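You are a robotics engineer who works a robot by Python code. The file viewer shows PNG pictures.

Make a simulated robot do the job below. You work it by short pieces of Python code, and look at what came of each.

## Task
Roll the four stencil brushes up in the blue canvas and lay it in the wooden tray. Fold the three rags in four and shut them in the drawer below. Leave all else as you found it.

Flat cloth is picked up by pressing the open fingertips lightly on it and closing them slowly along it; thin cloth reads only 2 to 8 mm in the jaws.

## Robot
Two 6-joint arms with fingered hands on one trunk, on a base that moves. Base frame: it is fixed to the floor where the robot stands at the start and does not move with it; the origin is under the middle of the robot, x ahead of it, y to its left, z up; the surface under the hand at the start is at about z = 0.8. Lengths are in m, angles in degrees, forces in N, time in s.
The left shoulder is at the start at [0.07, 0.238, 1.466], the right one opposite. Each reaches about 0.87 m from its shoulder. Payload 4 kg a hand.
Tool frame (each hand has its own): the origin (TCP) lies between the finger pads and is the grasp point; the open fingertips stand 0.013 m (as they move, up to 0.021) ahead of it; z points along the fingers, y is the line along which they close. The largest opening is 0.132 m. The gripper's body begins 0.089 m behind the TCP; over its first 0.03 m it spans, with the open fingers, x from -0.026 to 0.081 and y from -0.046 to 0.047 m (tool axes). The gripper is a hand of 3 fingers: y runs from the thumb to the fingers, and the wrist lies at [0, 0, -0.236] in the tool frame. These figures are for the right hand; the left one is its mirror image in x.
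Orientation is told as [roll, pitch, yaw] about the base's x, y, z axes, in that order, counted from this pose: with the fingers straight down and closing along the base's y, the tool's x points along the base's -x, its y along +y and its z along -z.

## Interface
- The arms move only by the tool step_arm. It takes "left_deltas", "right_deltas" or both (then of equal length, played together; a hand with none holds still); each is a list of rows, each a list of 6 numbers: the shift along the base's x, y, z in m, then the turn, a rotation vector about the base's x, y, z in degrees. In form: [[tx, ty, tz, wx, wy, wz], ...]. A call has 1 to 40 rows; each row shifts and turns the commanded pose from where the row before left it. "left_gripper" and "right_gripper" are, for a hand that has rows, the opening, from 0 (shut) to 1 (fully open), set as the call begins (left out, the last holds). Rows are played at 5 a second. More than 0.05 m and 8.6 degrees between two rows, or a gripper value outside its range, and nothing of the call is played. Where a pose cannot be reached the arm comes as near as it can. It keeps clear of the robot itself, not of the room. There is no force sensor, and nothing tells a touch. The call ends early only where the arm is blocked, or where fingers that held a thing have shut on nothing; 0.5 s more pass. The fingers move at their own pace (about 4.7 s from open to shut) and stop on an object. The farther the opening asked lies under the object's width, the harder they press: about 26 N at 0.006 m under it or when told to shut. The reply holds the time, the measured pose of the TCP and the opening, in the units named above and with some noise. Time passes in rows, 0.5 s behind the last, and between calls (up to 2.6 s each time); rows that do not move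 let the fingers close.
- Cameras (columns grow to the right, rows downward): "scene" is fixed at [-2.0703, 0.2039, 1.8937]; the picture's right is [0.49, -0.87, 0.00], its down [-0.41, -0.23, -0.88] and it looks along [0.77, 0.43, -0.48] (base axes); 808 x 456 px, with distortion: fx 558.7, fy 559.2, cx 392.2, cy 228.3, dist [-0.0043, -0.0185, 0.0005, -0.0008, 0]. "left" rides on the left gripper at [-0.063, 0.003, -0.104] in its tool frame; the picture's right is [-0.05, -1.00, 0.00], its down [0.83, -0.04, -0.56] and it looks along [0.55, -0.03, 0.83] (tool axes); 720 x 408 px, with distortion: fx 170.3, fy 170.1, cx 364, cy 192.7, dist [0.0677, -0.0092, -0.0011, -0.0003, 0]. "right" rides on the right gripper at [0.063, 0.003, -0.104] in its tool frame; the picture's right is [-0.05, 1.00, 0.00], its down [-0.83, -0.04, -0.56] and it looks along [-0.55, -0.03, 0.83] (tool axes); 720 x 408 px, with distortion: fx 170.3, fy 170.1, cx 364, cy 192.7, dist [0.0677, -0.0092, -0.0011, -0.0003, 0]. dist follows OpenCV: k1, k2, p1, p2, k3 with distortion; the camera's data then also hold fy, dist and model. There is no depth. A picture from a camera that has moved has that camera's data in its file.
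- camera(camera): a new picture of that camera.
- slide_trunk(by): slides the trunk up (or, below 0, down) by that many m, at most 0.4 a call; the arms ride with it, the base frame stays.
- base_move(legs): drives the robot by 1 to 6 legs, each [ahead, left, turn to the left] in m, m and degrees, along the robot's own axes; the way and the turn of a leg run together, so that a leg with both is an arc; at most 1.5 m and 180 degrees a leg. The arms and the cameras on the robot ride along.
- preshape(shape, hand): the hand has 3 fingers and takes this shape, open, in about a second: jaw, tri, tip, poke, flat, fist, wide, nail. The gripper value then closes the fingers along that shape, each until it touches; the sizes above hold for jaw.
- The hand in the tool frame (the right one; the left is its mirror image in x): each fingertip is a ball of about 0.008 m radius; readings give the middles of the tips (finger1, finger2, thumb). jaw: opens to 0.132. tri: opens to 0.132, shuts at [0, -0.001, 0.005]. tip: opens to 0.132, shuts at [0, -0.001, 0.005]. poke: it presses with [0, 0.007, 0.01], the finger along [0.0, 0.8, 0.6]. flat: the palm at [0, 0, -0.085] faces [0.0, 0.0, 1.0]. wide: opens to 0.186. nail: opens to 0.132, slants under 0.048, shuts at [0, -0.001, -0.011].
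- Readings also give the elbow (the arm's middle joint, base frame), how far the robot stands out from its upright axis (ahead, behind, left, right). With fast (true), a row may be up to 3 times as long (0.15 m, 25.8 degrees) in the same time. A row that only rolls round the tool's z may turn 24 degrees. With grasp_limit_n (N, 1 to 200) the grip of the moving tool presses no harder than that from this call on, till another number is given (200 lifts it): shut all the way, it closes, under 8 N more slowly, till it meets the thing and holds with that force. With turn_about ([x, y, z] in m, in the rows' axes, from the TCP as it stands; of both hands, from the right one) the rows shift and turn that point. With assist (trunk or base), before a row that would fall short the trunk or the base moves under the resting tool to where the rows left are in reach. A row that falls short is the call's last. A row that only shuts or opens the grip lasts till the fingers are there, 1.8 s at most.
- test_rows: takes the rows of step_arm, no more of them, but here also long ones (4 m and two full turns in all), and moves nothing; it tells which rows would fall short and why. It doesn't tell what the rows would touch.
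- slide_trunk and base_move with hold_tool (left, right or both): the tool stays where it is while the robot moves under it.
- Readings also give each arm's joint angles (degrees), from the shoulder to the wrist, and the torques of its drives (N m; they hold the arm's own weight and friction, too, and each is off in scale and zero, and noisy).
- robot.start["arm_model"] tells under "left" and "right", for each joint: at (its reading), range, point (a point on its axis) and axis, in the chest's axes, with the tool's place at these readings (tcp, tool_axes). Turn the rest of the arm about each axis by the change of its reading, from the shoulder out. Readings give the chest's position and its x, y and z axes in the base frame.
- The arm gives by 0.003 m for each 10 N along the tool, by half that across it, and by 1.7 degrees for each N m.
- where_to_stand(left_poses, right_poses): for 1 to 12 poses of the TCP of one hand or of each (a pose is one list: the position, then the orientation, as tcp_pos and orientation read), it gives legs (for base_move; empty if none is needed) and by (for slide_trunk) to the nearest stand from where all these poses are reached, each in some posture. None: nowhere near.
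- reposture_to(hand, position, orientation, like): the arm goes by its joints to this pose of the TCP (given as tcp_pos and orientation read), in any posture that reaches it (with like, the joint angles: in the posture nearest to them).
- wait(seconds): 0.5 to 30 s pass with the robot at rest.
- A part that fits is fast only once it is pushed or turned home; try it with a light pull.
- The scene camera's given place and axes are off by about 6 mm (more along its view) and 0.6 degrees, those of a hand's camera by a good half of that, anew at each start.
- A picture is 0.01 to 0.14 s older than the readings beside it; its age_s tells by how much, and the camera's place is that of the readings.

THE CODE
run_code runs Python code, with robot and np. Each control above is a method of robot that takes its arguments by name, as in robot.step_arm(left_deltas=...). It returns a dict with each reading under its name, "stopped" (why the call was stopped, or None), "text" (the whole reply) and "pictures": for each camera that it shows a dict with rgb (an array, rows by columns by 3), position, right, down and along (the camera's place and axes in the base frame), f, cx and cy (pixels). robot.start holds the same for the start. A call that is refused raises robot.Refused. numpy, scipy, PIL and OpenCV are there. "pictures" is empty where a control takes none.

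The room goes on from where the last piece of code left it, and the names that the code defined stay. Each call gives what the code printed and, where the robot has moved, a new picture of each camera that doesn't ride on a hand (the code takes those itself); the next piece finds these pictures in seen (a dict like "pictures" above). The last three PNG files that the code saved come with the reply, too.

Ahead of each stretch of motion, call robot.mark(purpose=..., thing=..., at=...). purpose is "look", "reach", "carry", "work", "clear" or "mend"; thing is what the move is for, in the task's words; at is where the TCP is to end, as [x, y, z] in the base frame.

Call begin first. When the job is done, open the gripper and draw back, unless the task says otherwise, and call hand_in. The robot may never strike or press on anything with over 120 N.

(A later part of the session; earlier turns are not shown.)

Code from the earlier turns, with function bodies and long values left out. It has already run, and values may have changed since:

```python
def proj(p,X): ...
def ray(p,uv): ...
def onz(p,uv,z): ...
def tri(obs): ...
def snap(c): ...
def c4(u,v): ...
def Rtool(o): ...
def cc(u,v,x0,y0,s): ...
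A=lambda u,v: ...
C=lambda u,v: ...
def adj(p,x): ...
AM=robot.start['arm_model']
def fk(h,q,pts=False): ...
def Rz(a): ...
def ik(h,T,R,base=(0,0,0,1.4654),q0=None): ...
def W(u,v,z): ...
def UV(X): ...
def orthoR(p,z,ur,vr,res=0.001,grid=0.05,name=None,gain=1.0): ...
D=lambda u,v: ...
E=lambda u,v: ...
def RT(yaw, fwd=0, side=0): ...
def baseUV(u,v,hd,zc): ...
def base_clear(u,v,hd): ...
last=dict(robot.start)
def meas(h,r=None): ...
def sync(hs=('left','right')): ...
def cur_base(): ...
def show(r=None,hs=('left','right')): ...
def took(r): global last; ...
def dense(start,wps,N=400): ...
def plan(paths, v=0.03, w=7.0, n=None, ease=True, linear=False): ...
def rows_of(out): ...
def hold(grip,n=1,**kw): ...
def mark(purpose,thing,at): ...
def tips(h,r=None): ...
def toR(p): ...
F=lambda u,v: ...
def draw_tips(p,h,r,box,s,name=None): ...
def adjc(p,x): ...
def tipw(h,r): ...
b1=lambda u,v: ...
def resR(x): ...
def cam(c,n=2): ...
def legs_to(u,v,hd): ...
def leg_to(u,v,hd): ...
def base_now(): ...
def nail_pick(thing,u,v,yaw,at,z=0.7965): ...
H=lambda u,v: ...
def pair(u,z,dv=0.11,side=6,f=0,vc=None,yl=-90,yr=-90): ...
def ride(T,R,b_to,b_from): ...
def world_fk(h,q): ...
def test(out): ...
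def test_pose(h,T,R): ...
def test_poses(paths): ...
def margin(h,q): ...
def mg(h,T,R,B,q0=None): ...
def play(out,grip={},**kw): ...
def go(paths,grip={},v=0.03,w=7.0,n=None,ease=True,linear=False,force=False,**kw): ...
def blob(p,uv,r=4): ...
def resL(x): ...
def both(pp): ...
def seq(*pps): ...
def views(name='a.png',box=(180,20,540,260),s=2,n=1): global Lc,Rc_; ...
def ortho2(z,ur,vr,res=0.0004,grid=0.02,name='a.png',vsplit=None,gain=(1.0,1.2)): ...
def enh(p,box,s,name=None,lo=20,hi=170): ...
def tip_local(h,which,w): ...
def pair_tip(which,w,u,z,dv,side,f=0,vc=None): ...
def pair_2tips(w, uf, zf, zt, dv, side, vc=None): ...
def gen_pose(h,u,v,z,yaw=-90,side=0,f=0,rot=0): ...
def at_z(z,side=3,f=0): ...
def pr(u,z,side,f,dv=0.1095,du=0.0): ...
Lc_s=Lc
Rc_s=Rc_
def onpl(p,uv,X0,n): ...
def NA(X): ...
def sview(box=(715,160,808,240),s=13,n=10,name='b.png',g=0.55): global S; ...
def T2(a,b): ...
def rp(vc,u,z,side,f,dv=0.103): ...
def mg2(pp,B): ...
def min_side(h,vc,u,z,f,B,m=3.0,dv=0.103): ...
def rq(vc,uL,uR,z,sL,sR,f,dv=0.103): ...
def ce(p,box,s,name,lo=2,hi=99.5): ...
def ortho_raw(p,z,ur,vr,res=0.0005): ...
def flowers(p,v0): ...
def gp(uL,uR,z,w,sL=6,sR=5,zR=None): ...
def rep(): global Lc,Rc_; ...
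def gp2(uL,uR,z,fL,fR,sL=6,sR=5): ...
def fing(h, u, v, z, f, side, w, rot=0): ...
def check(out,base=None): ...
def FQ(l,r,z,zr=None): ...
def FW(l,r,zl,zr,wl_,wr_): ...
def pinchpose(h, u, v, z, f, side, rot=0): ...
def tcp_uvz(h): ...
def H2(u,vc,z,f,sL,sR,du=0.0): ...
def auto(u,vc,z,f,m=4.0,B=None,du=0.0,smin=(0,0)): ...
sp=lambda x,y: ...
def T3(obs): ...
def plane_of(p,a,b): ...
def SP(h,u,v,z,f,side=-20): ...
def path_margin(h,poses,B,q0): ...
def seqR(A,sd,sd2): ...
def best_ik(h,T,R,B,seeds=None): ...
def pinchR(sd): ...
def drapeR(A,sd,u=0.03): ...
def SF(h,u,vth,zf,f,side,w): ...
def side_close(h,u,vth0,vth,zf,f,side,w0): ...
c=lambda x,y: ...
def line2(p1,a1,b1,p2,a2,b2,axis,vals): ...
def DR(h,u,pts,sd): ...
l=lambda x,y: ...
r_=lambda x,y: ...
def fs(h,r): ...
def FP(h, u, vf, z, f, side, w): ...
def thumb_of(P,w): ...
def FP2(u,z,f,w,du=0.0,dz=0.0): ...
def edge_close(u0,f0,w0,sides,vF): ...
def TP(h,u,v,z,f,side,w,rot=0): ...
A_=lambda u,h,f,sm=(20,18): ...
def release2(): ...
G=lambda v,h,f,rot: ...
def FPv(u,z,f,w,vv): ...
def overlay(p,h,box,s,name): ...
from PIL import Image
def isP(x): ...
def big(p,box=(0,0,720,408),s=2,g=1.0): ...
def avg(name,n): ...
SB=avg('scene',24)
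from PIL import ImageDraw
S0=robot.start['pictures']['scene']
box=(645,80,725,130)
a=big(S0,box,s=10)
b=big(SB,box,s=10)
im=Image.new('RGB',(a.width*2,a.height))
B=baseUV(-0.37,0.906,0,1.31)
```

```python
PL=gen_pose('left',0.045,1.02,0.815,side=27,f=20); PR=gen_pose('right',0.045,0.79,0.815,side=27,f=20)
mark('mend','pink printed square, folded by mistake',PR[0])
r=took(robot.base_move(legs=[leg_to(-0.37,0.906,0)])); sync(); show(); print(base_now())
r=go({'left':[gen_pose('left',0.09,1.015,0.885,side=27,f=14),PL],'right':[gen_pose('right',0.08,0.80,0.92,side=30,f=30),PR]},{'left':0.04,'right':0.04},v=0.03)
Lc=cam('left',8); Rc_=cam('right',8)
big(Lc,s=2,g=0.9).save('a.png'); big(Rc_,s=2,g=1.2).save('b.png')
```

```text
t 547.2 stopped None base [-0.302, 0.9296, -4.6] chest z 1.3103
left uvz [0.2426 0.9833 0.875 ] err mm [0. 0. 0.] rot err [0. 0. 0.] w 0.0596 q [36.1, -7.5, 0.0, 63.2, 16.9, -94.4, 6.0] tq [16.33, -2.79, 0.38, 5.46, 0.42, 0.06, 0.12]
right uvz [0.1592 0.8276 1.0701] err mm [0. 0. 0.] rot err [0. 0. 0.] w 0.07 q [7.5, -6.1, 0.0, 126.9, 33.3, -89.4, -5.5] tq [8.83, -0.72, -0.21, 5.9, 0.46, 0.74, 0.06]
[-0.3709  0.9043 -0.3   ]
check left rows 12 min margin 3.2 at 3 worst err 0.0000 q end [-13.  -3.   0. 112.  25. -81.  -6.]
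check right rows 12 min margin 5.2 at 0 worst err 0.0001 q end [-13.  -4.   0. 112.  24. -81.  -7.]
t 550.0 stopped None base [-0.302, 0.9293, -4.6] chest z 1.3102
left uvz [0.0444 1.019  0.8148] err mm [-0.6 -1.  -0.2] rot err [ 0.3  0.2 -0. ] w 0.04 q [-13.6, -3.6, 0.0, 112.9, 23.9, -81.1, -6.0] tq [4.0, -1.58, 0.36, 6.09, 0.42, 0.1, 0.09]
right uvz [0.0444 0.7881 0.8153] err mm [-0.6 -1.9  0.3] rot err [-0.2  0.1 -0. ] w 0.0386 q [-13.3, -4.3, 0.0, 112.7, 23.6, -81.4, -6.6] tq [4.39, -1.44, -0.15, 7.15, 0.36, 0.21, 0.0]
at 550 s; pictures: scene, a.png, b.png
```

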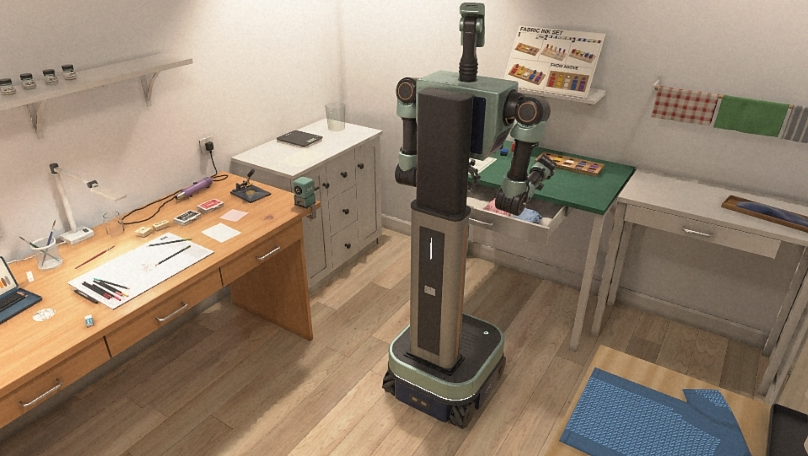

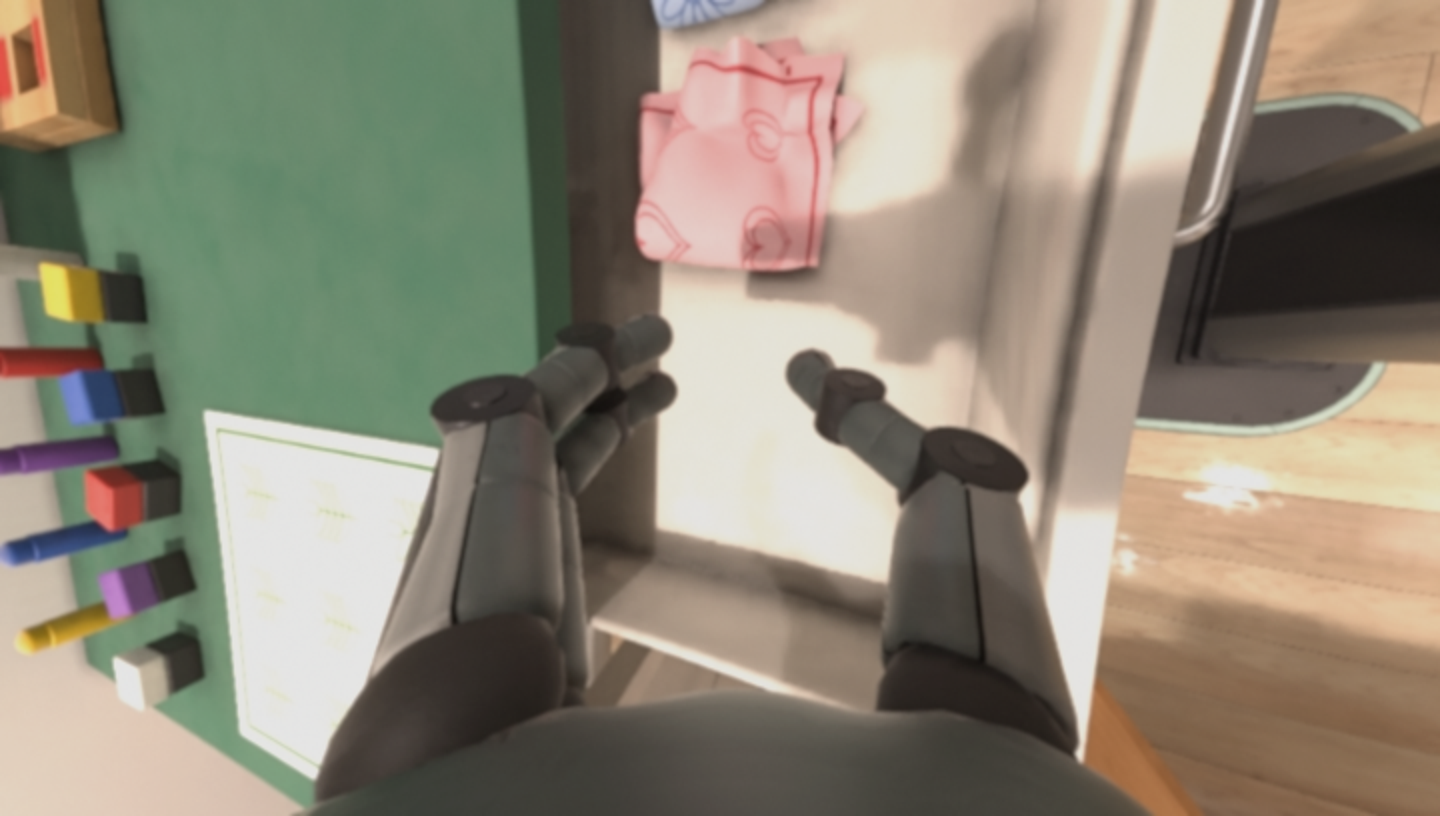

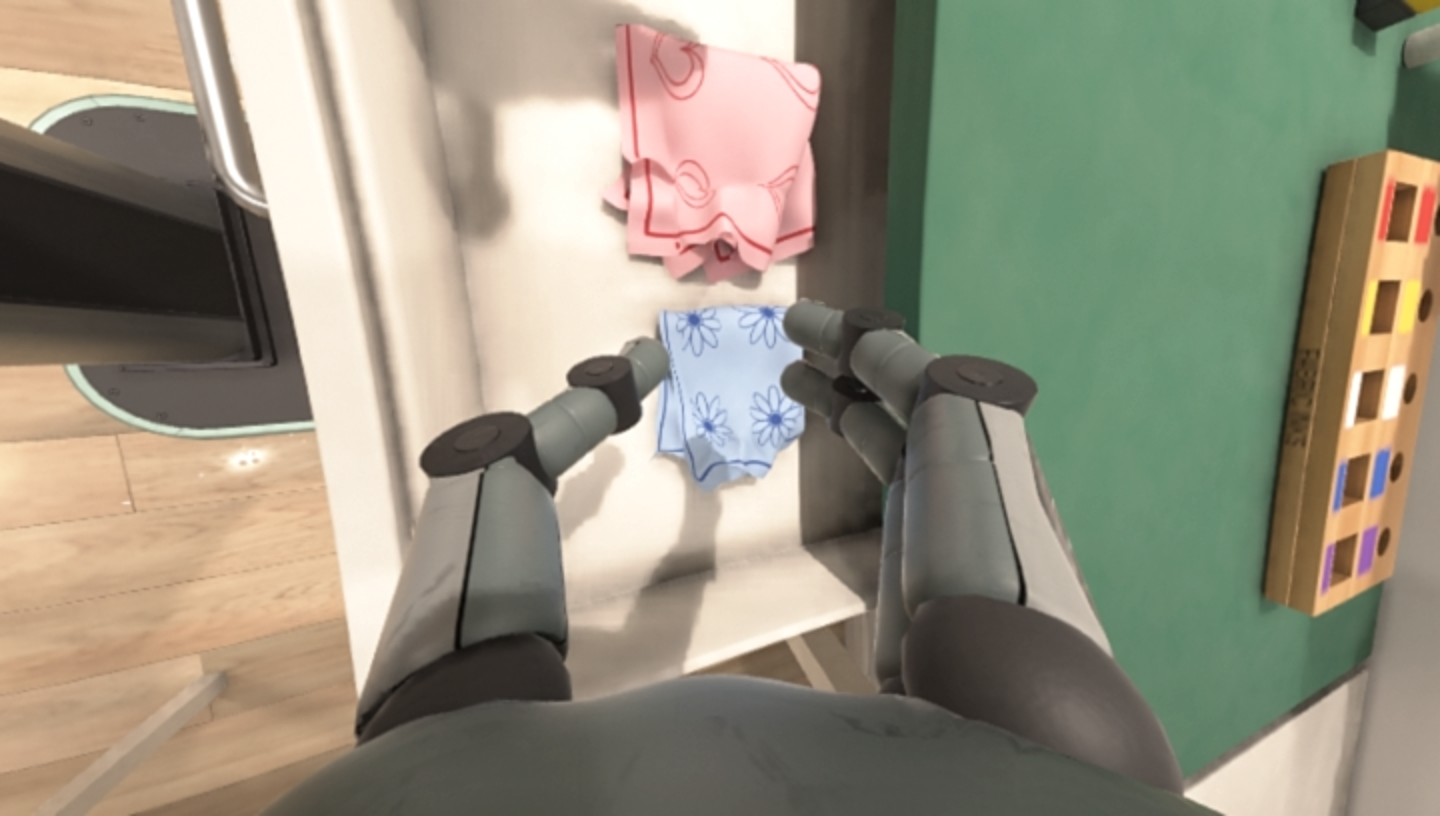

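```python
def gridcrop(p,box,s=8,g=1.0,step=10):
    im=big(p,box,s,g); d=ImageDraw.Draw(im,'RGBA')
    for x in range(int(np.ceil(box[0]/step))*step,box[2],step):
        X=(x+0.5-box[0])*s; d.line([(X,0),(X,8)],fill=(0,0,255,255)); d.text((X+2,8),str(x),fill=(0,0,255,255))
        for y in range(int(np.ceil(box[1]/step))*step,box[3],step):
            Y=(y+0.5-box[1])*s; d.ellipse([X-1,Y-1,X+1,Y+1],fill=(0,0,255,150))
    for y in range(int(np.ceil(box[1]/step))*step,box[3],step):
        Y=(y+0.5-box[1])*s; d.line([(0,Y),(8,Y)],fill=(0,0,255,255)); d.text((10,Y-5),str(y),fill=(0,0,255,255))
    return im
Lc=cam('left',16); Rc_=cam('right',16)
Lp,Rp=Lc,Rc_
gridcrop(Lc,(305,5,445,145),8,0.95).save('a.png'); gridcrop(Rc_,(290,5,430,150),8,1.15).save('b.png'); gridcrop(Rc_,(310,140,420,255),9,1.15).save('c.png')
```

```text
at 550 s; pictures: a.png, b.png, c.png
```

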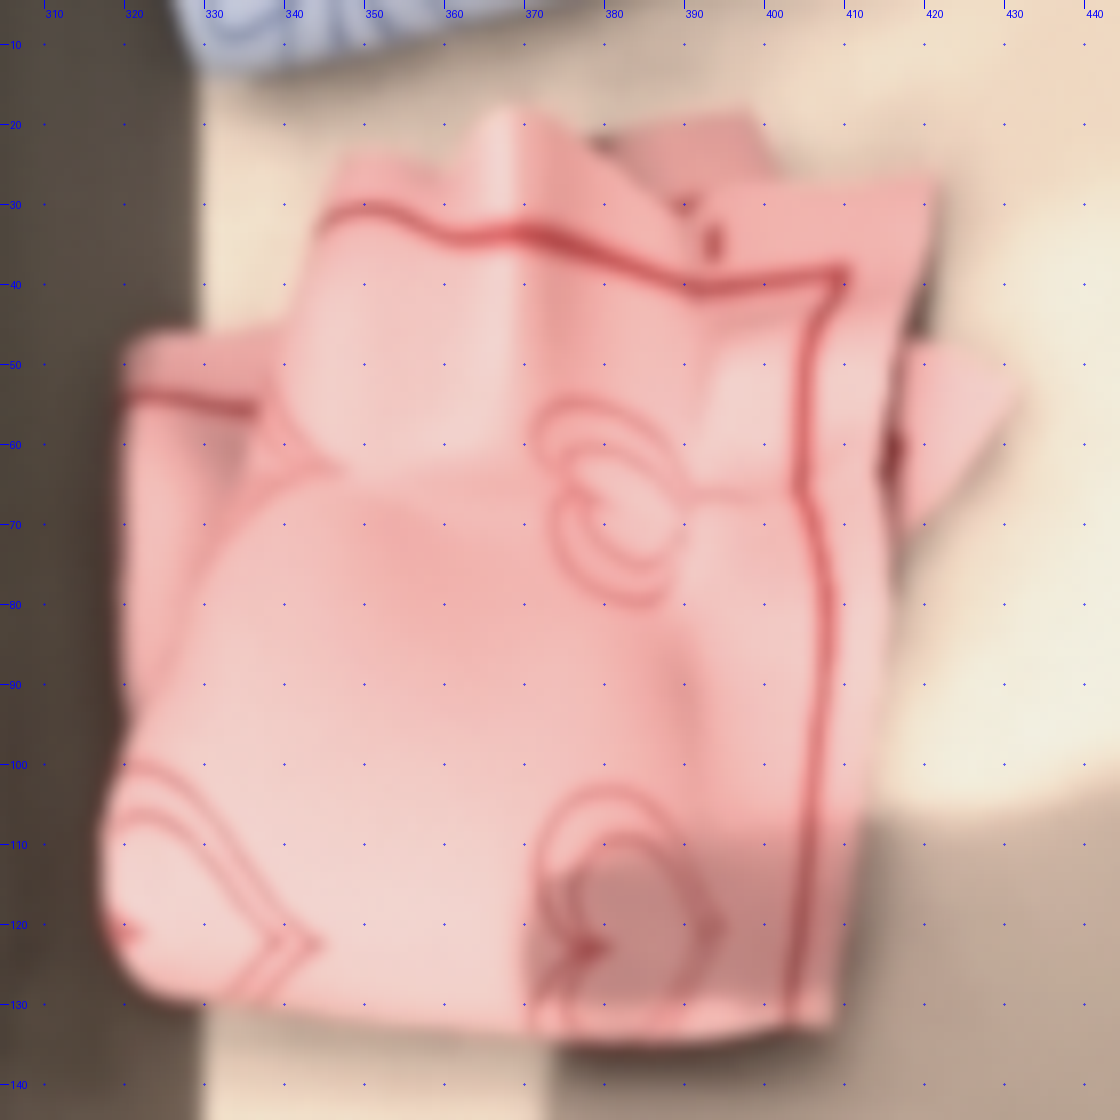

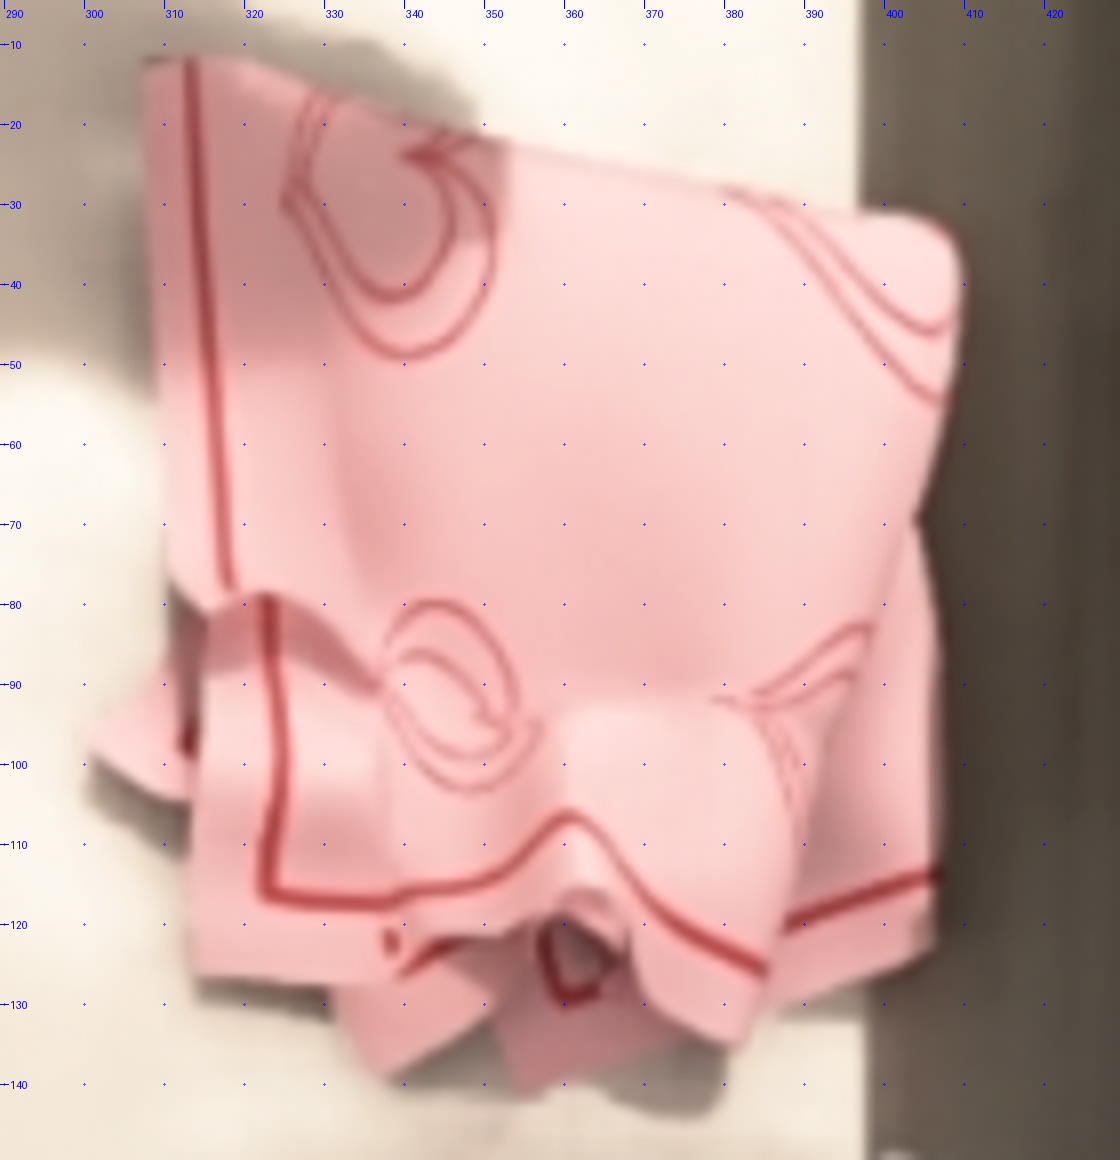

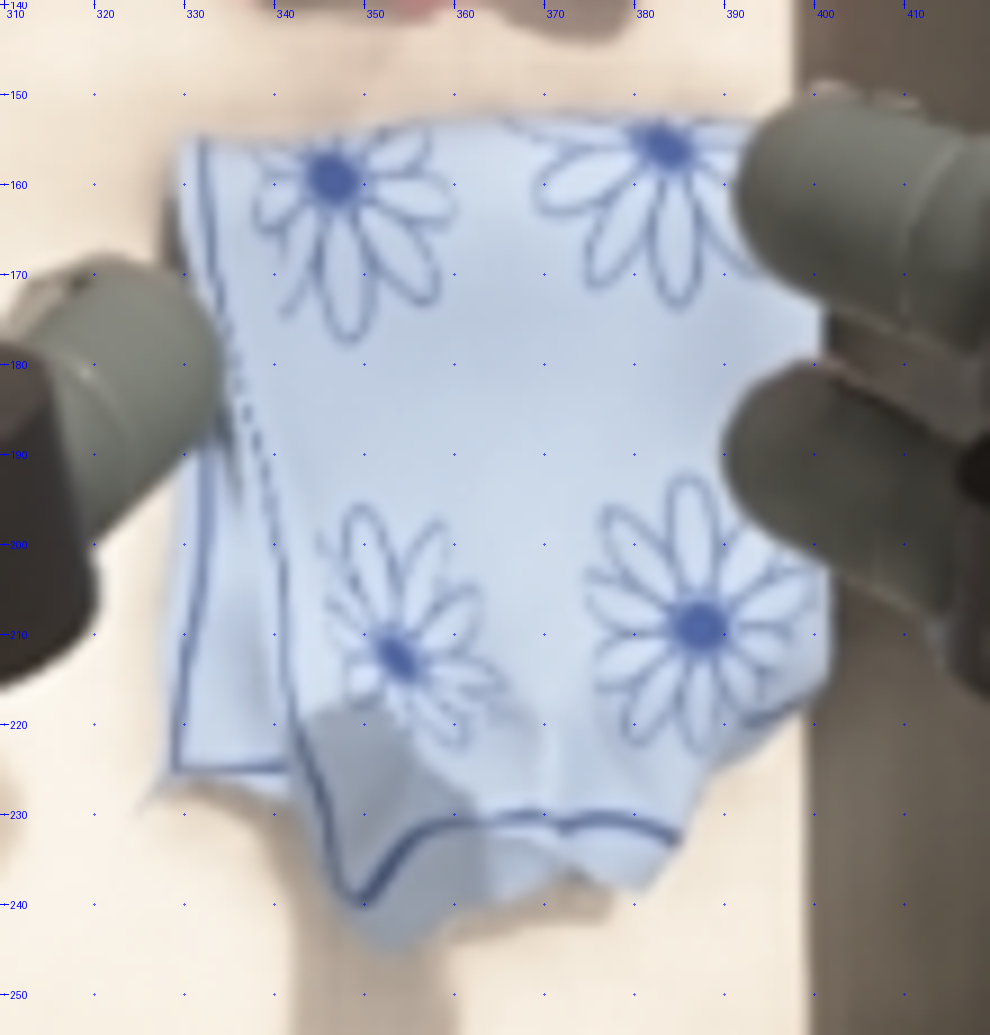

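```python
pairs={'FR':((421.5,26.5),(314,126.5)),'FRb':((410.3,38.3),(322.5,116)),'c2':((398,18),(337.5,139)),'cfront':((432.5,53),(300.5,98)),'peak_b':((369,33.5),(360.5,106.5)),'dot':((393.5,35),(338.3,122)),'kink':((392,40.5),(338.5,117.5)),'heart1tip':((394.5,120.5),(325,29.5)),'heart1dim':((380,123),(340,23.8)),'hemridge':((404.5,66),(322.5,80)),'rearb':((345,33),(385.5,126)),'lowb':((336,56),(388,120)),'lowb2':((320,54),(407,113.5))}
for k,(a,b) in pairs.items(): print(k,T2((Lc,a),(Rc_,b)))
for k,b in {'c3':(355,141.5),'cfront':(300.5,98),'c2':(337.5,139),'FR':(314,126.5)}.items(): print(k,UV(onz(Rc_,b,0.709)))
for k,b in {'blueFR':(353,245),'blueFRb':(349.5,240),'blueFL':(325,230),'b2':(380,238.5)}.items(): print(k,UV(onz(Rc_,b,0.712)),UV(onz(Rc_,b,0.73)))
```

```text
FR (array([0.0225, 0.8509, 0.7064]), [array([ 1.1, -0.2]), array([1., 0.])])
FRb (array([0.0329, 0.8623, 0.7103]), [array([ 1. , -0.1]), array([0.9, 0. ])])
c2 (array([0.0493, 0.8373, 0.706 ]), [array([ 0.6, -0.1]), array([ 0.5, -0. ])])
cfront (array([0.0094, 0.8798, 0.7095]), [array([ 0.1, -0. ]), array([0., 0.])])
peak_b (array([0.0726, 0.8672, 0.7353]), [array([0.8, 0. ]), array([ 0.7, -0. ])])
dot (array([0.0514, 0.8564, 0.7113]), [array([ 1.1, -0.1]), array([ 1., -0.])])
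kink (array([0.0523, 0.8615, 0.7115]), [array([ 1.4, -0.1]), array([ 1.3, -0. ])])
heart1tip (array([0.0425, 0.9471, 0.7166]), [array([ 0.8, -0. ]), array([0.9, 0.1])])
heart1dim (array([0.058 , 0.9509, 0.7231]), [array([1., 0.]), array([1.1, 0. ])])
hemridge (array([0.0349, 0.895 , 0.7228]), [array([ 1.1, -0.1]), array([1.1, 0.1])])
rearb (array([0.108 , 0.8513, 0.7217]), [array([-0.5, -0.1]), array([-0.4,  0. ])])
lowb (array([0.1233, 0.8639, 0.7068]), [array([2.5, 0.3]), array([ 2.3, -0.3])])
lowb2 (array([0.1404, 0.8679, 0.7218]), [array([0.3, 0.1]), array([ 0.2, -0. ])])
c3 [0.0708 0.8341 0.709 ]
cfront [0.0094 0.88   0.709 ]
c2 [0.0481 0.8367 0.709 ]
FR [0.0212 0.8502 0.709 ]
blueFR [0.06   0.6963 0.712 ] [0.0557 0.7044 0.73  ]
blueFRb [0.0555 0.7041 0.712 ] [0.0516 0.7116 0.73  ]
blueFL [0.0245 0.7228 0.712 ] [0.0231 0.7288 0.73  ]
b2 [0.1001 0.6987 0.712 ] [0.0925 0.7066 0.73  ]
at 550 s; pictures: none, as the robot has not moved
```

```python
for vb in (1.0,1.04,1.07,1.10):
    B=baseUV(-0.37,vb,0,1.31)
    print(vb,[(f,sd,best_ik('right',*SP('right',0.036,0.893,0.7235,f,sd),B,seeds=[[-13,-4,0,112,23,-81,-90],[-13,-4,0,112,23,-81,90]])) for f in (0,6) for sd in (0,-8)])
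B=baseUV(-0.37,1.07,0,1.41)
for z in (0.85,0.95,1.05,1.1):
    print(z,[(u,sd,best_ik('right',*SP('right',u,0.86,z,5,sd),B,seeds=[[-13,-4,0,112,23,-81,-90],[-13,-4,0,112,23,-81,90]])[0]) for u in (0.036,0.1,0.2,0.3) for sd in (0,-20,-40)])
Image.fromarray(np.hstack([np.array(orthoR(Lc,0.718,(0.0,0.1),(0.83,0.96),0.00017,0.01,None,0.95)),np.array(orthoR(Rc_,0.718,(0.0,0.1),(0.83,0.96),0.00017,0.01,None,1.15))])).save('a.png')
```

```text
1.0 [(0, 0, (np.float64(-9.2), array([ -2., -21.,   0.,  87., -21., -86., -89.]))), (0, -8, (np.float64(-11.2), array([ -8., -23.,   0.,  93., -23., -77., -91.]))), (6, 0, (np.float64(-5.5), array([ -2., -17.,   0.,  89., -11., -87., -90.]))), (6, -8, (np.float64(-7.2), array([ -8., -19.,   0.,  94., -13., -78., -92.])))]
1.04 [(0, 0, (np.float64(-3.2), array([ -2., -15.,   0.,  90., -15., -88., -90.]))), (0, -8, (np.float64(-4.7), array([ -8., -16.,   0.,  95., -16., -79., -91.]))), (6, 0, (np.float64(0.7), array([ -2., -11.,   0.,  91.,  -5., -89., -90.]))), (6, -8, (np.float64(-0.4), array([ -8., -12.,   0.,  96.,  -6., -80., -91.])))]
1.07 [(0, 0, (np.float64(1.6), array([ -2., -10.,   0.,  91., -10., -89., -90.]))), (0, -8, (np.float64(0.6), array([ -8., -11.,   0.,  96., -11., -81., -91.]))), (6, 0, (np.float64(5.7), array([ -2.,  -6.,   0.,  91.,  -0., -90., -90.]))), (6, -8, (np.float64(5.0), array([ -8.,  -7.,   0.,  97.,  -1., -81., -91.])))]
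1.1 [(0, 0, (np.float64(6.5), array([ -2.,  -5.,   0.,  92.,  -5., -90., -90.]))), (0, -8, (np.float64(6.0), array([ -8.,  -6.,   0.,  97.,  -6., -81., -91.]))), (6, 0, (np.float64(10.7), array([ -2.,  -1.,   0.,  92.,   5., -90., -90.]))), (6, -8, (np.float64(10.5), array([ -8.,  -1.,   0.,  97.,   5., -82., -90.])))]
0.85 [(0.036, 0, np.float64(10.4)), (0.036, -20, np.float64(9.8)), (0.036, -40, np.float64(9.0)), (0.1, 0, np.float64(10.6)), (0.1, -20, np.float64(10.1)), (0.1, -40, np.float64(9.4)), (0.2, 0, np.float64(15.1)), (0.2, -20, np.float64(10.6)), (0.2, -40, np.float64(9.9)), (0.3, 0, -99), (0.3, -20, np.float64(17.1)), (0.3, -40, np.float64(10.8))]
0.95 [(0.036, 0, np.float64(2.2)), (0.036, -20, np.float64(8.8)), (0.036, -40, np.float64(7.2)), (0.1, 0, np.float64(4.4)), (0.1, -20, np.float64(9.5)), (0.1, -40, np.float64(8.1)), (0.2, 0, np.float64(12.6)), (0.2, -20, np.float64(10.2)), (0.2, -40, np.float64(9.3)), (0.3, 0, np.float64(8.8)), (0.3, -20, np.float64(15.7)), (0.3, -40, np.float64(10.0))]
1.05 [(0.036, 0, -99), (0.036, -20, np.float64(4.4)), (0.036, -40, np.float64(0.7)), (0.1, 0, -99), (0.1, -20, np.float64(5.5)), (0.1, -40, np.float64(6.1)), (0.2, 0, -99), (0.2, -20, np.float64(10.0)), (0.2, -40, np.float64(8.4)), (0.3, 0, np.float64(14.6)), (0.3, -20, np.float64(16.6)), (0.3, -40, np.float64(10.4))]
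1.1 [(0.036, 0, -99), (0.036, -20, -99), (0.036, -40, -99), (0.1, 0, -99), (0.1, -20, -99), (0.1, -40, np.float64(4.9)), (0.2, 0, -99), (0.2, -20, np.float64(3.3)), (0.2, -40, np.float64(8.0)), (0.3, 0, np.float64(7.5)), (0.3, -20, np.float64(14.5)), (0.3, -40, np.float64(11.7))]
at 550 s; pictures: a.png
```

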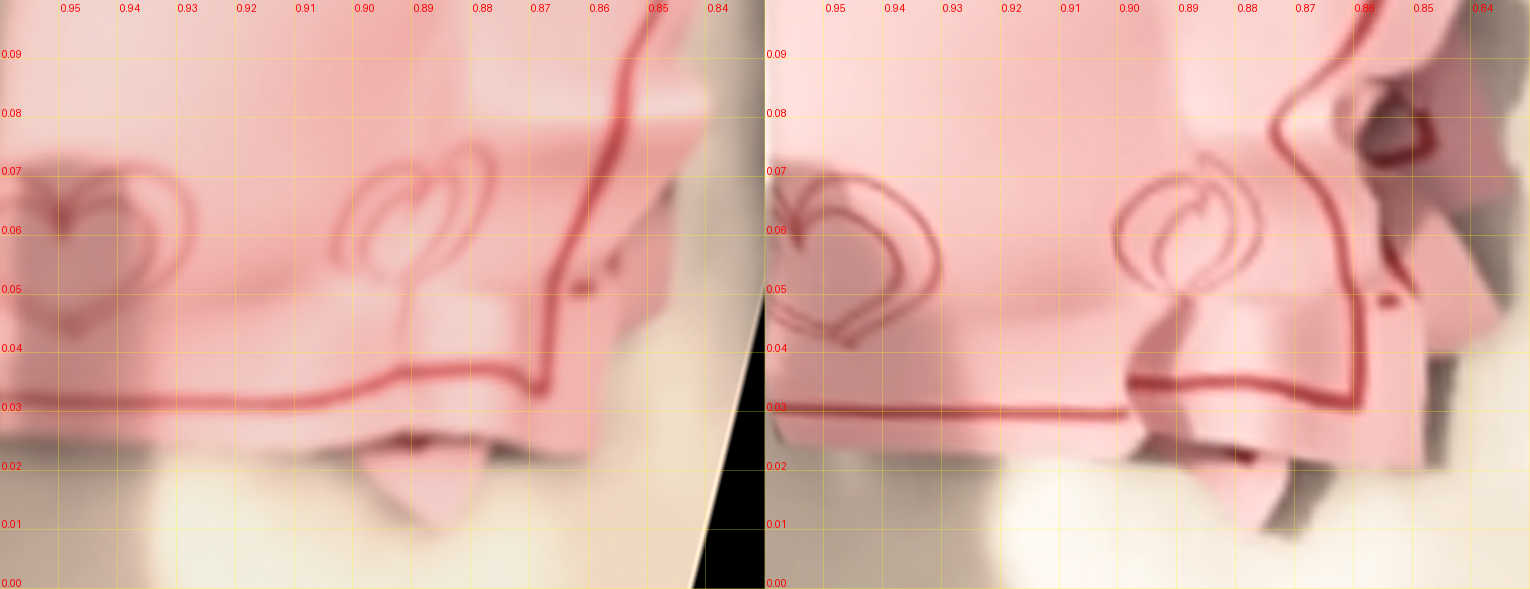

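```python
B=baseUV(-0.37,1.10,0,1.31)
PLw=gen_pose('left',0.04,1.07,0.86,side=62,f=12)
print(best_ik('left',*PLw,B))
pre=SP('right',0.034,0.893,0.755,2,-3)
mark('mend','pink printed square, folded by mistake',SP('right',0.034,0.893,0.7235,2,-3)[0])
r=took(robot.base_move(legs=[leg_to(-0.37,1.10,0)])); sync(); print(base_now())
r=go({'left':[gen_pose('left',0.04,1.15,0.85,side=42,f=16),PLw],'right':[SP('right',0.036,0.91,0.795,4,-5),pre]},{'right':0.038},v=0.03)
Lc=cam('left',8); Rc_=cam('right',8); print(tips('right'))
big(Lc,s=2,g=0.9).save('a.png'); big(Rc_,s=2,g=1.15).save('b.png')
```

```text
(np.float64(-1.2), array([ -6., -11.,   0.,  96.,  52., -86., -11.]))
[-0.369   1.0999  0.2   ]
check left rows 18 min margin -1.4 at 17 worst err 0.0001 q end [ -6. -11.   0.  96.  52. -86. -11.]
check right rows 18 min margin 4.8 at 13 worst err 0.0001 q end [ -5.  -4.   0. 101.  -2. -93. -90.]
Traceback (most recent call last):
  File "code232", line 7, in <module>
    r=go({'left':[gen_pose('left',0.04,1.15,0.85,side=42,f=16),PLw],'right':[SP('right',0.036,0.91,0.795,4,-5),pre]},{'right':0.038},v=0.03)
  File "code41", line 22, in go
    out=plan(paths,v,w,n,ease,linear); check(out)
                                       ~~~~~^^^^^
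  File "code110", line 10, in check
    if mmin<99: raise RuntimeError('margin too small')
                ^^^^^^^^^^^^^^^^^^^^^^^^^^^^^^^^^^^^^^
RuntimeError: margin too small
at 552 s; pictures: scene
```

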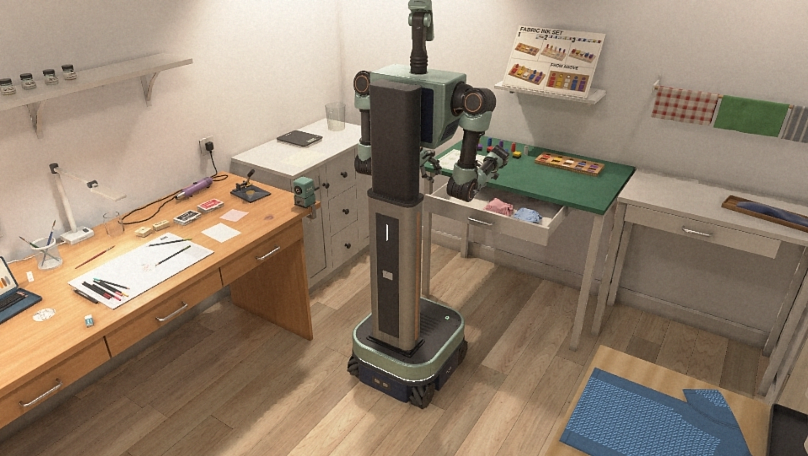

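```python
PLw=gen_pose('left',0.04,1.12,0.86,side=68,f=12)
print(best_ik('left',*PLw,cur_base()))
r=go({'left':[gen_pose('left',0.04,1.17,0.85,side=46,f=16),PLw],'right':[SP('right',0.036,0.91,0.795,4,-5),pre]},{'right':0.038},v=0.03)
Lc=cam('left',8); Rc_=cam('right',8); print(tips('right'))
big(Lc,s=2,g=0.9).save('a.png'); big(Rc_,s=2,g=1.15).save('b.png')
```

```text
(np.float64(9.6), array([ -4.,   0.,   0.,  92.,  69., -85., -13.]))
check left rows 18 min margin 6.7 at 0 worst err 0.0001 q end [ -4.   0.   0.  92.  69. -85. -13.]
check right rows 18 min margin 5.0 at 13 worst err 0.0001 q end [ -5.  -4.   0. 101.  -2. -93. -90.]
t 555.9 stopped None base [-0.2854, 1.1246, -4.1] chest z 1.3103
left uvz [0.0396 1.1184 0.8598] err mm [-0.4 -1.6 -0.2] rot err [ 0.2  0.2 -0.1] w 0.04 q [-4.3, -0.3, 0.0, 92.3, 68.1, -85.1, -13.0] tq [6.42, -0.73, 0.34, 5.64, 0.86, -0.15, 0.09]
right uvz [0.0343 0.8914 0.7551] err mm [ 0.3 -1.6  0.1] rot err [0.1 0.1 0. ] w 0.037 q [-5.0, -3.8, 0.0, 100.9, -1.7, -92.9, -90.3] tq [6.12, -0.89, -0.07, 6.87, 0.07, -0.03, 0.03]
[[0.022  0.919  0.7506]
 [0.0454 0.9181 0.7514]
 [0.0344 0.8634 0.7495]]
at 556 s; pictures: scene, a.png, b.png
```

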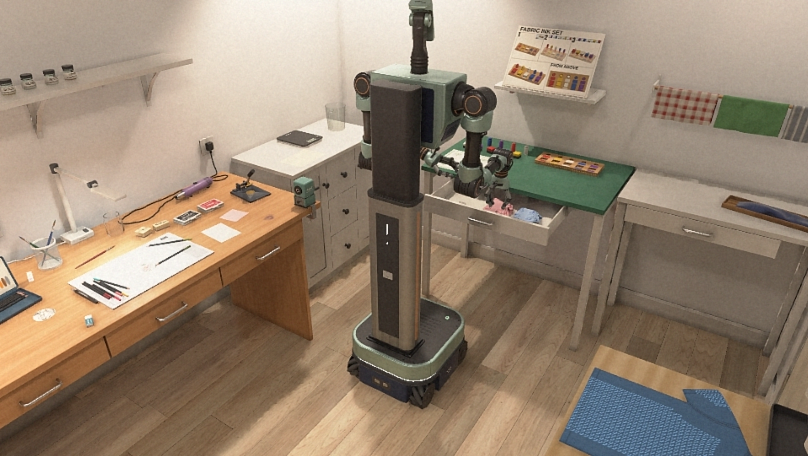

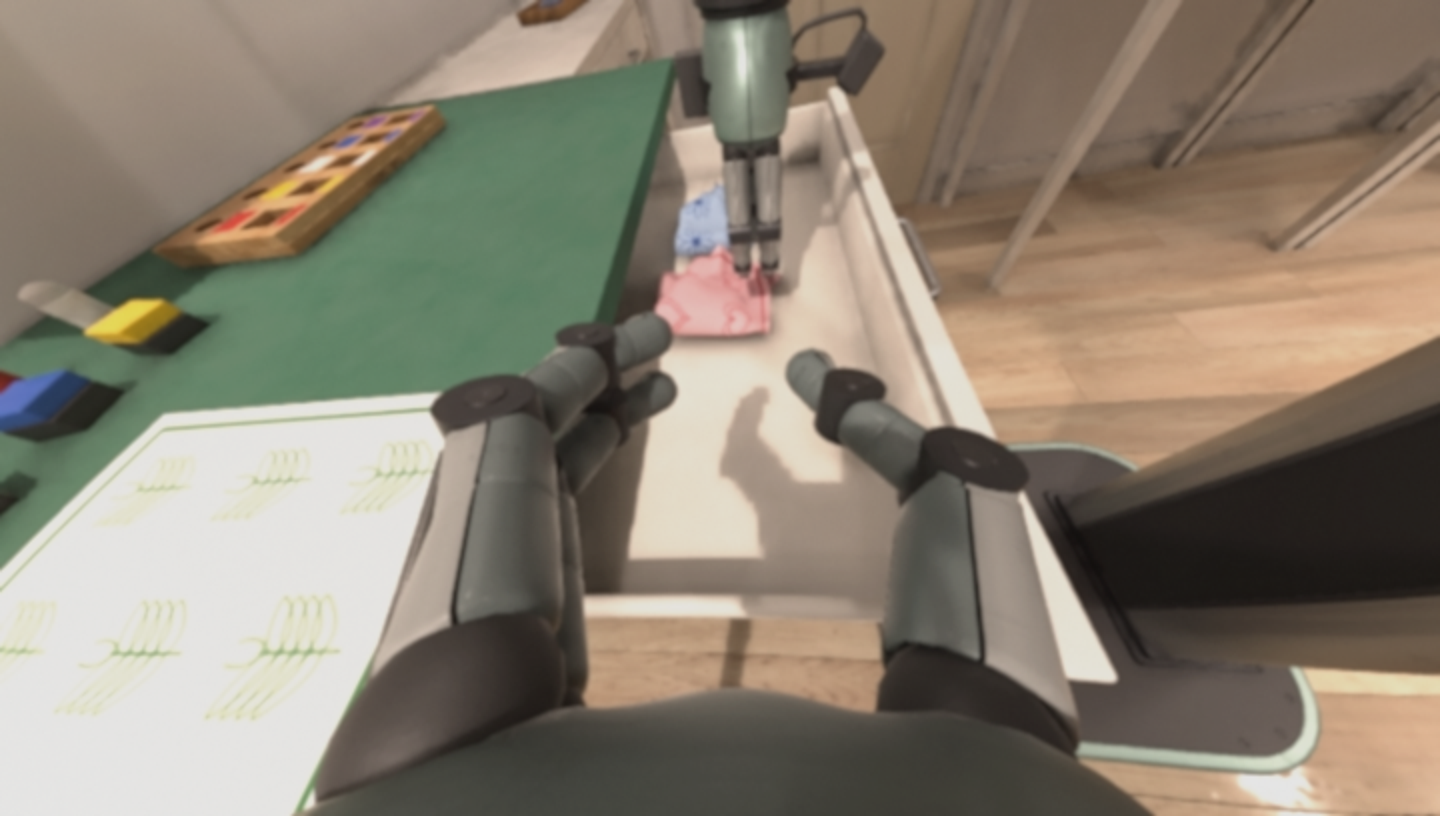

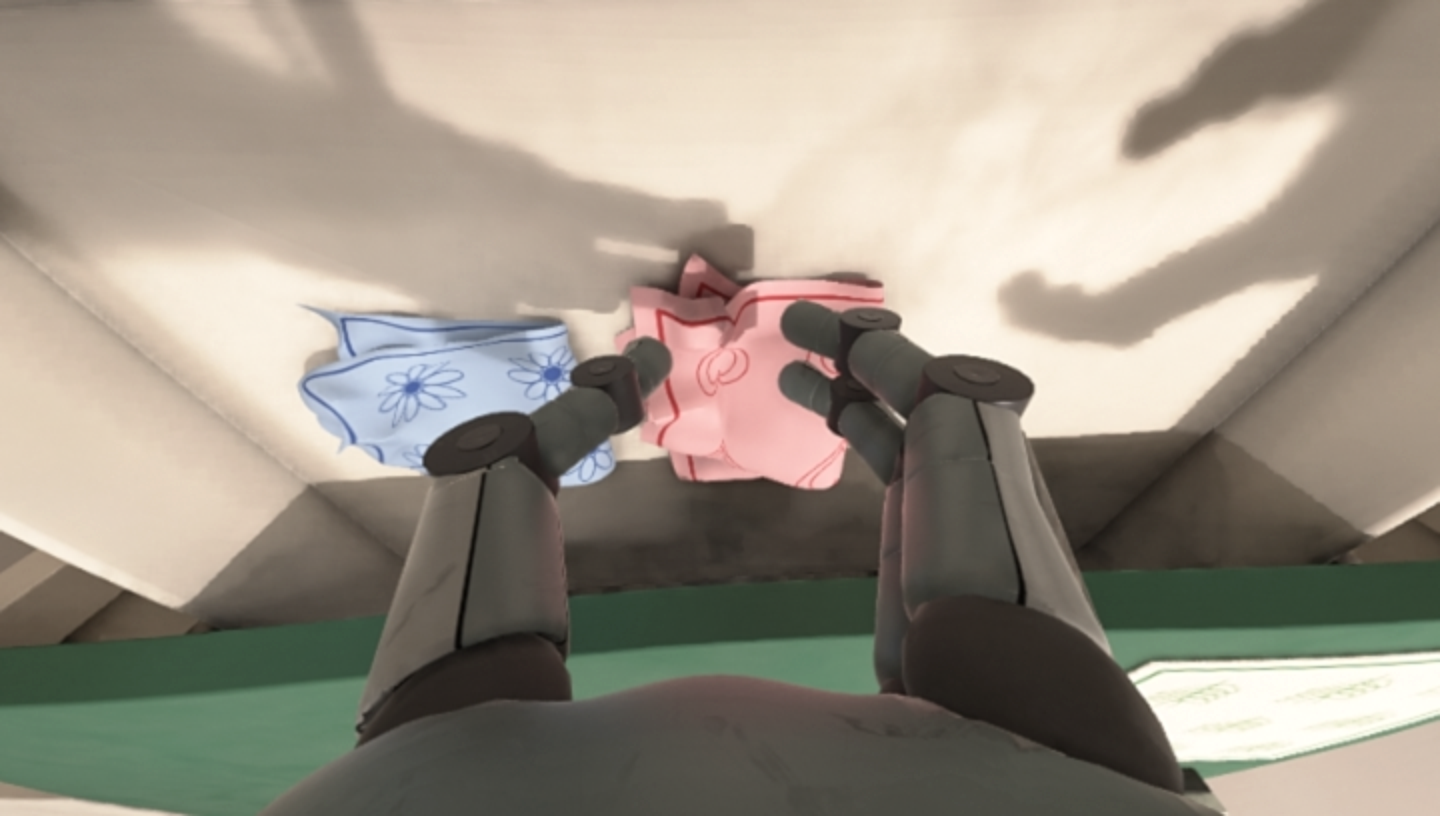

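```python
Rc_=cam('right',16); Rq=Rc_
gridcrop(Rc_,(300,115,450,215),9,1.15).save('a.png'); gridcrop(Rc_,(140,140,300,245),9,1.15).save('b.png')
```

```text
at 556 s; pictures: a.png, b.png
```

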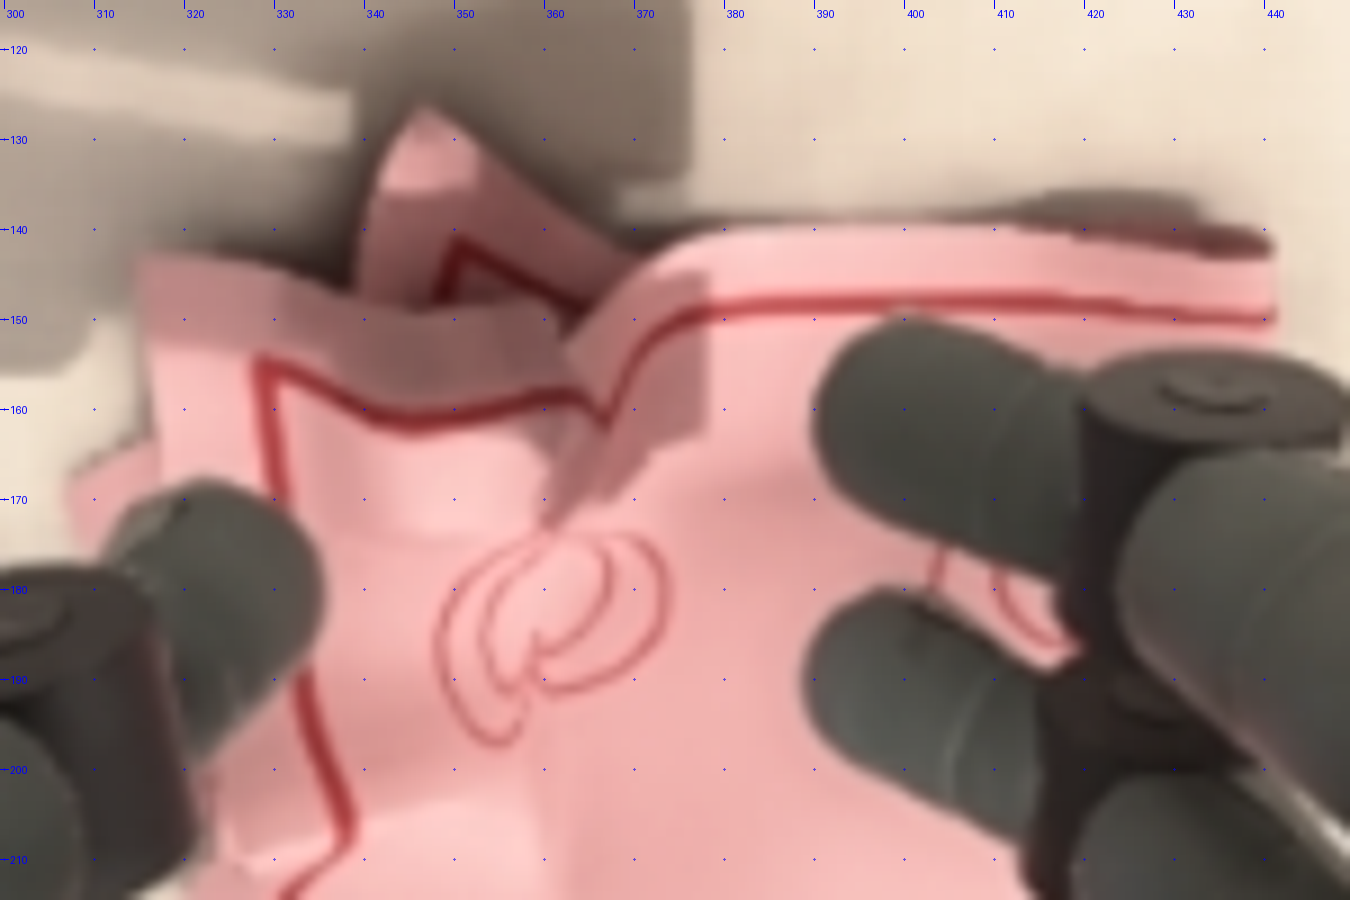

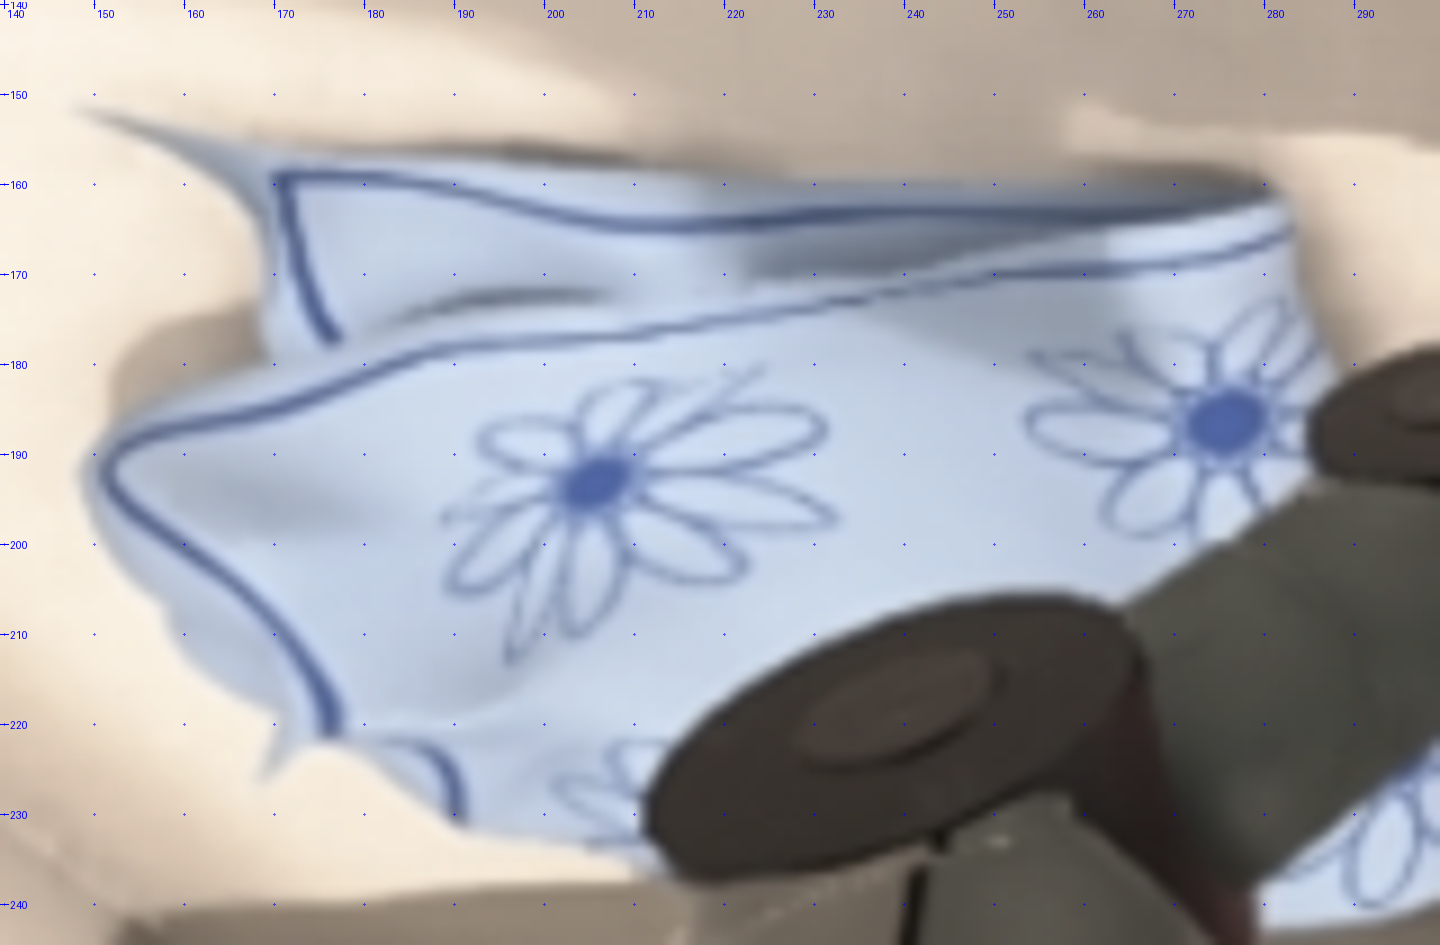

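```python
def T3(*a):
    X,e=tri(list(a)); return np.round(UV(X),4),np.round(e,1).tolist()
print('FR',T3((Lp,(421.5,26.5)),(Rp,(314,126.5)),(Rq,(314.5,143))))
print('FRb',T3((Lp,(410.3,38.3)),(Rp,(322.5,116)),(Rq,(328.7,155.3))))
print('crest',T3((Lp,(404.5,66)),(Rp,(322.5,80)),(Rq,(367,161.5))))
print('cfront',T3((Lp,(432.5,53)),(Rp,(300.5,98)),(Rq,(346.5,126))))
print('cfront b',T3((Lp,(416,61)),(Rp,(313,97.5)),(Rq,(350.7,141.5))))
def curve3(pa,ptsa,pb,ptsb,zr=(0.70,0.76)):
    # depth of points ptsa (in pa) from the polyline ptsb (in pb)
    from scipy.spatial import cKDTree
    ptsb=np.array(ptsb,float); d=np.r_[0,np.cumsum(np.linalg.norm(np.diff(ptsb,axis=0),axis=1))]; s=np.linspace(0,d[-1],600)
    kb=cKDTree(np.c_[np.interp(s,d,ptsb[:,0]),np.interp(s,d,ptsb[:,1])]); out=[]
    for a in ptsa:
        zs=np.linspace(*zr,400); X=np.array([onz(pa,a,z) for z in zs]); e,_=kb.query(proj(pb,X)); k=np.argmin(e); out.append(np.r_[UV(X[k]),e[k]])
    return np.array(out)
Lline=[(410.3,38.3),(406,46),(405,55),(404.5,66),(407,74),(408,82),(407.3,95),(406,107),(403.5,130)]
print(curve3(Rq,[(334,157.7),(340,161),(346,162),(355,160),(362,158.5),(367,161.5),(370,155),(374,150.5),(380,149),(395,148.2),(410,147.8),(430,149.3)],Lp,Lline))
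```

```text
FR (array([0.0222, 0.8504, 0.7061]), [[1.5, -0.6], [0.7, 0.5], [1.0, 0.8]])
FRb (array([0.0326, 0.8617, 0.7099]), [[1.4, -0.6], [0.7, 0.6], [1.1, 0.7]])
crest (array([0.0347, 0.895 , 0.7224]), [[1.4, 0.0], [0.9, 0.3], [0.2, 0.6]])
cfront (array([0.0089, 0.8797, 0.7088]), [[0.5, 0.2], [-0.4, 0.3], [0.2, 1.3]])
cfront b (array([0.0239, 0.8824, 0.7053]), [[2.1, -0.2], [0.6, 1.0], [1.1, 1.9]])
[[0.039  0.8634 0.7    0.4203]
 [0.0382 0.8702 0.7098 0.046 ]
 [0.0376 0.876  0.7137 0.0478]
 [0.038  0.8841 0.7099 0.0472]
 [0.0368 0.8907 0.7102 0.0533]
 [0.0357 0.8949 0.7191 0.0548]
 [0.034  0.8982 0.7099 0.0415]
 [0.0333 0.9025 0.7018 0.0337]
 [0.033  0.9084 0.7    0.2678]
 [0.0332 0.9228 0.7    0.1142]
 [0.0337 0.9369 0.7005 0.0077]
 [0.0331 0.9529 0.7084 0.0257]]
at 556 s; pictures: none, as the robot has not moved
```

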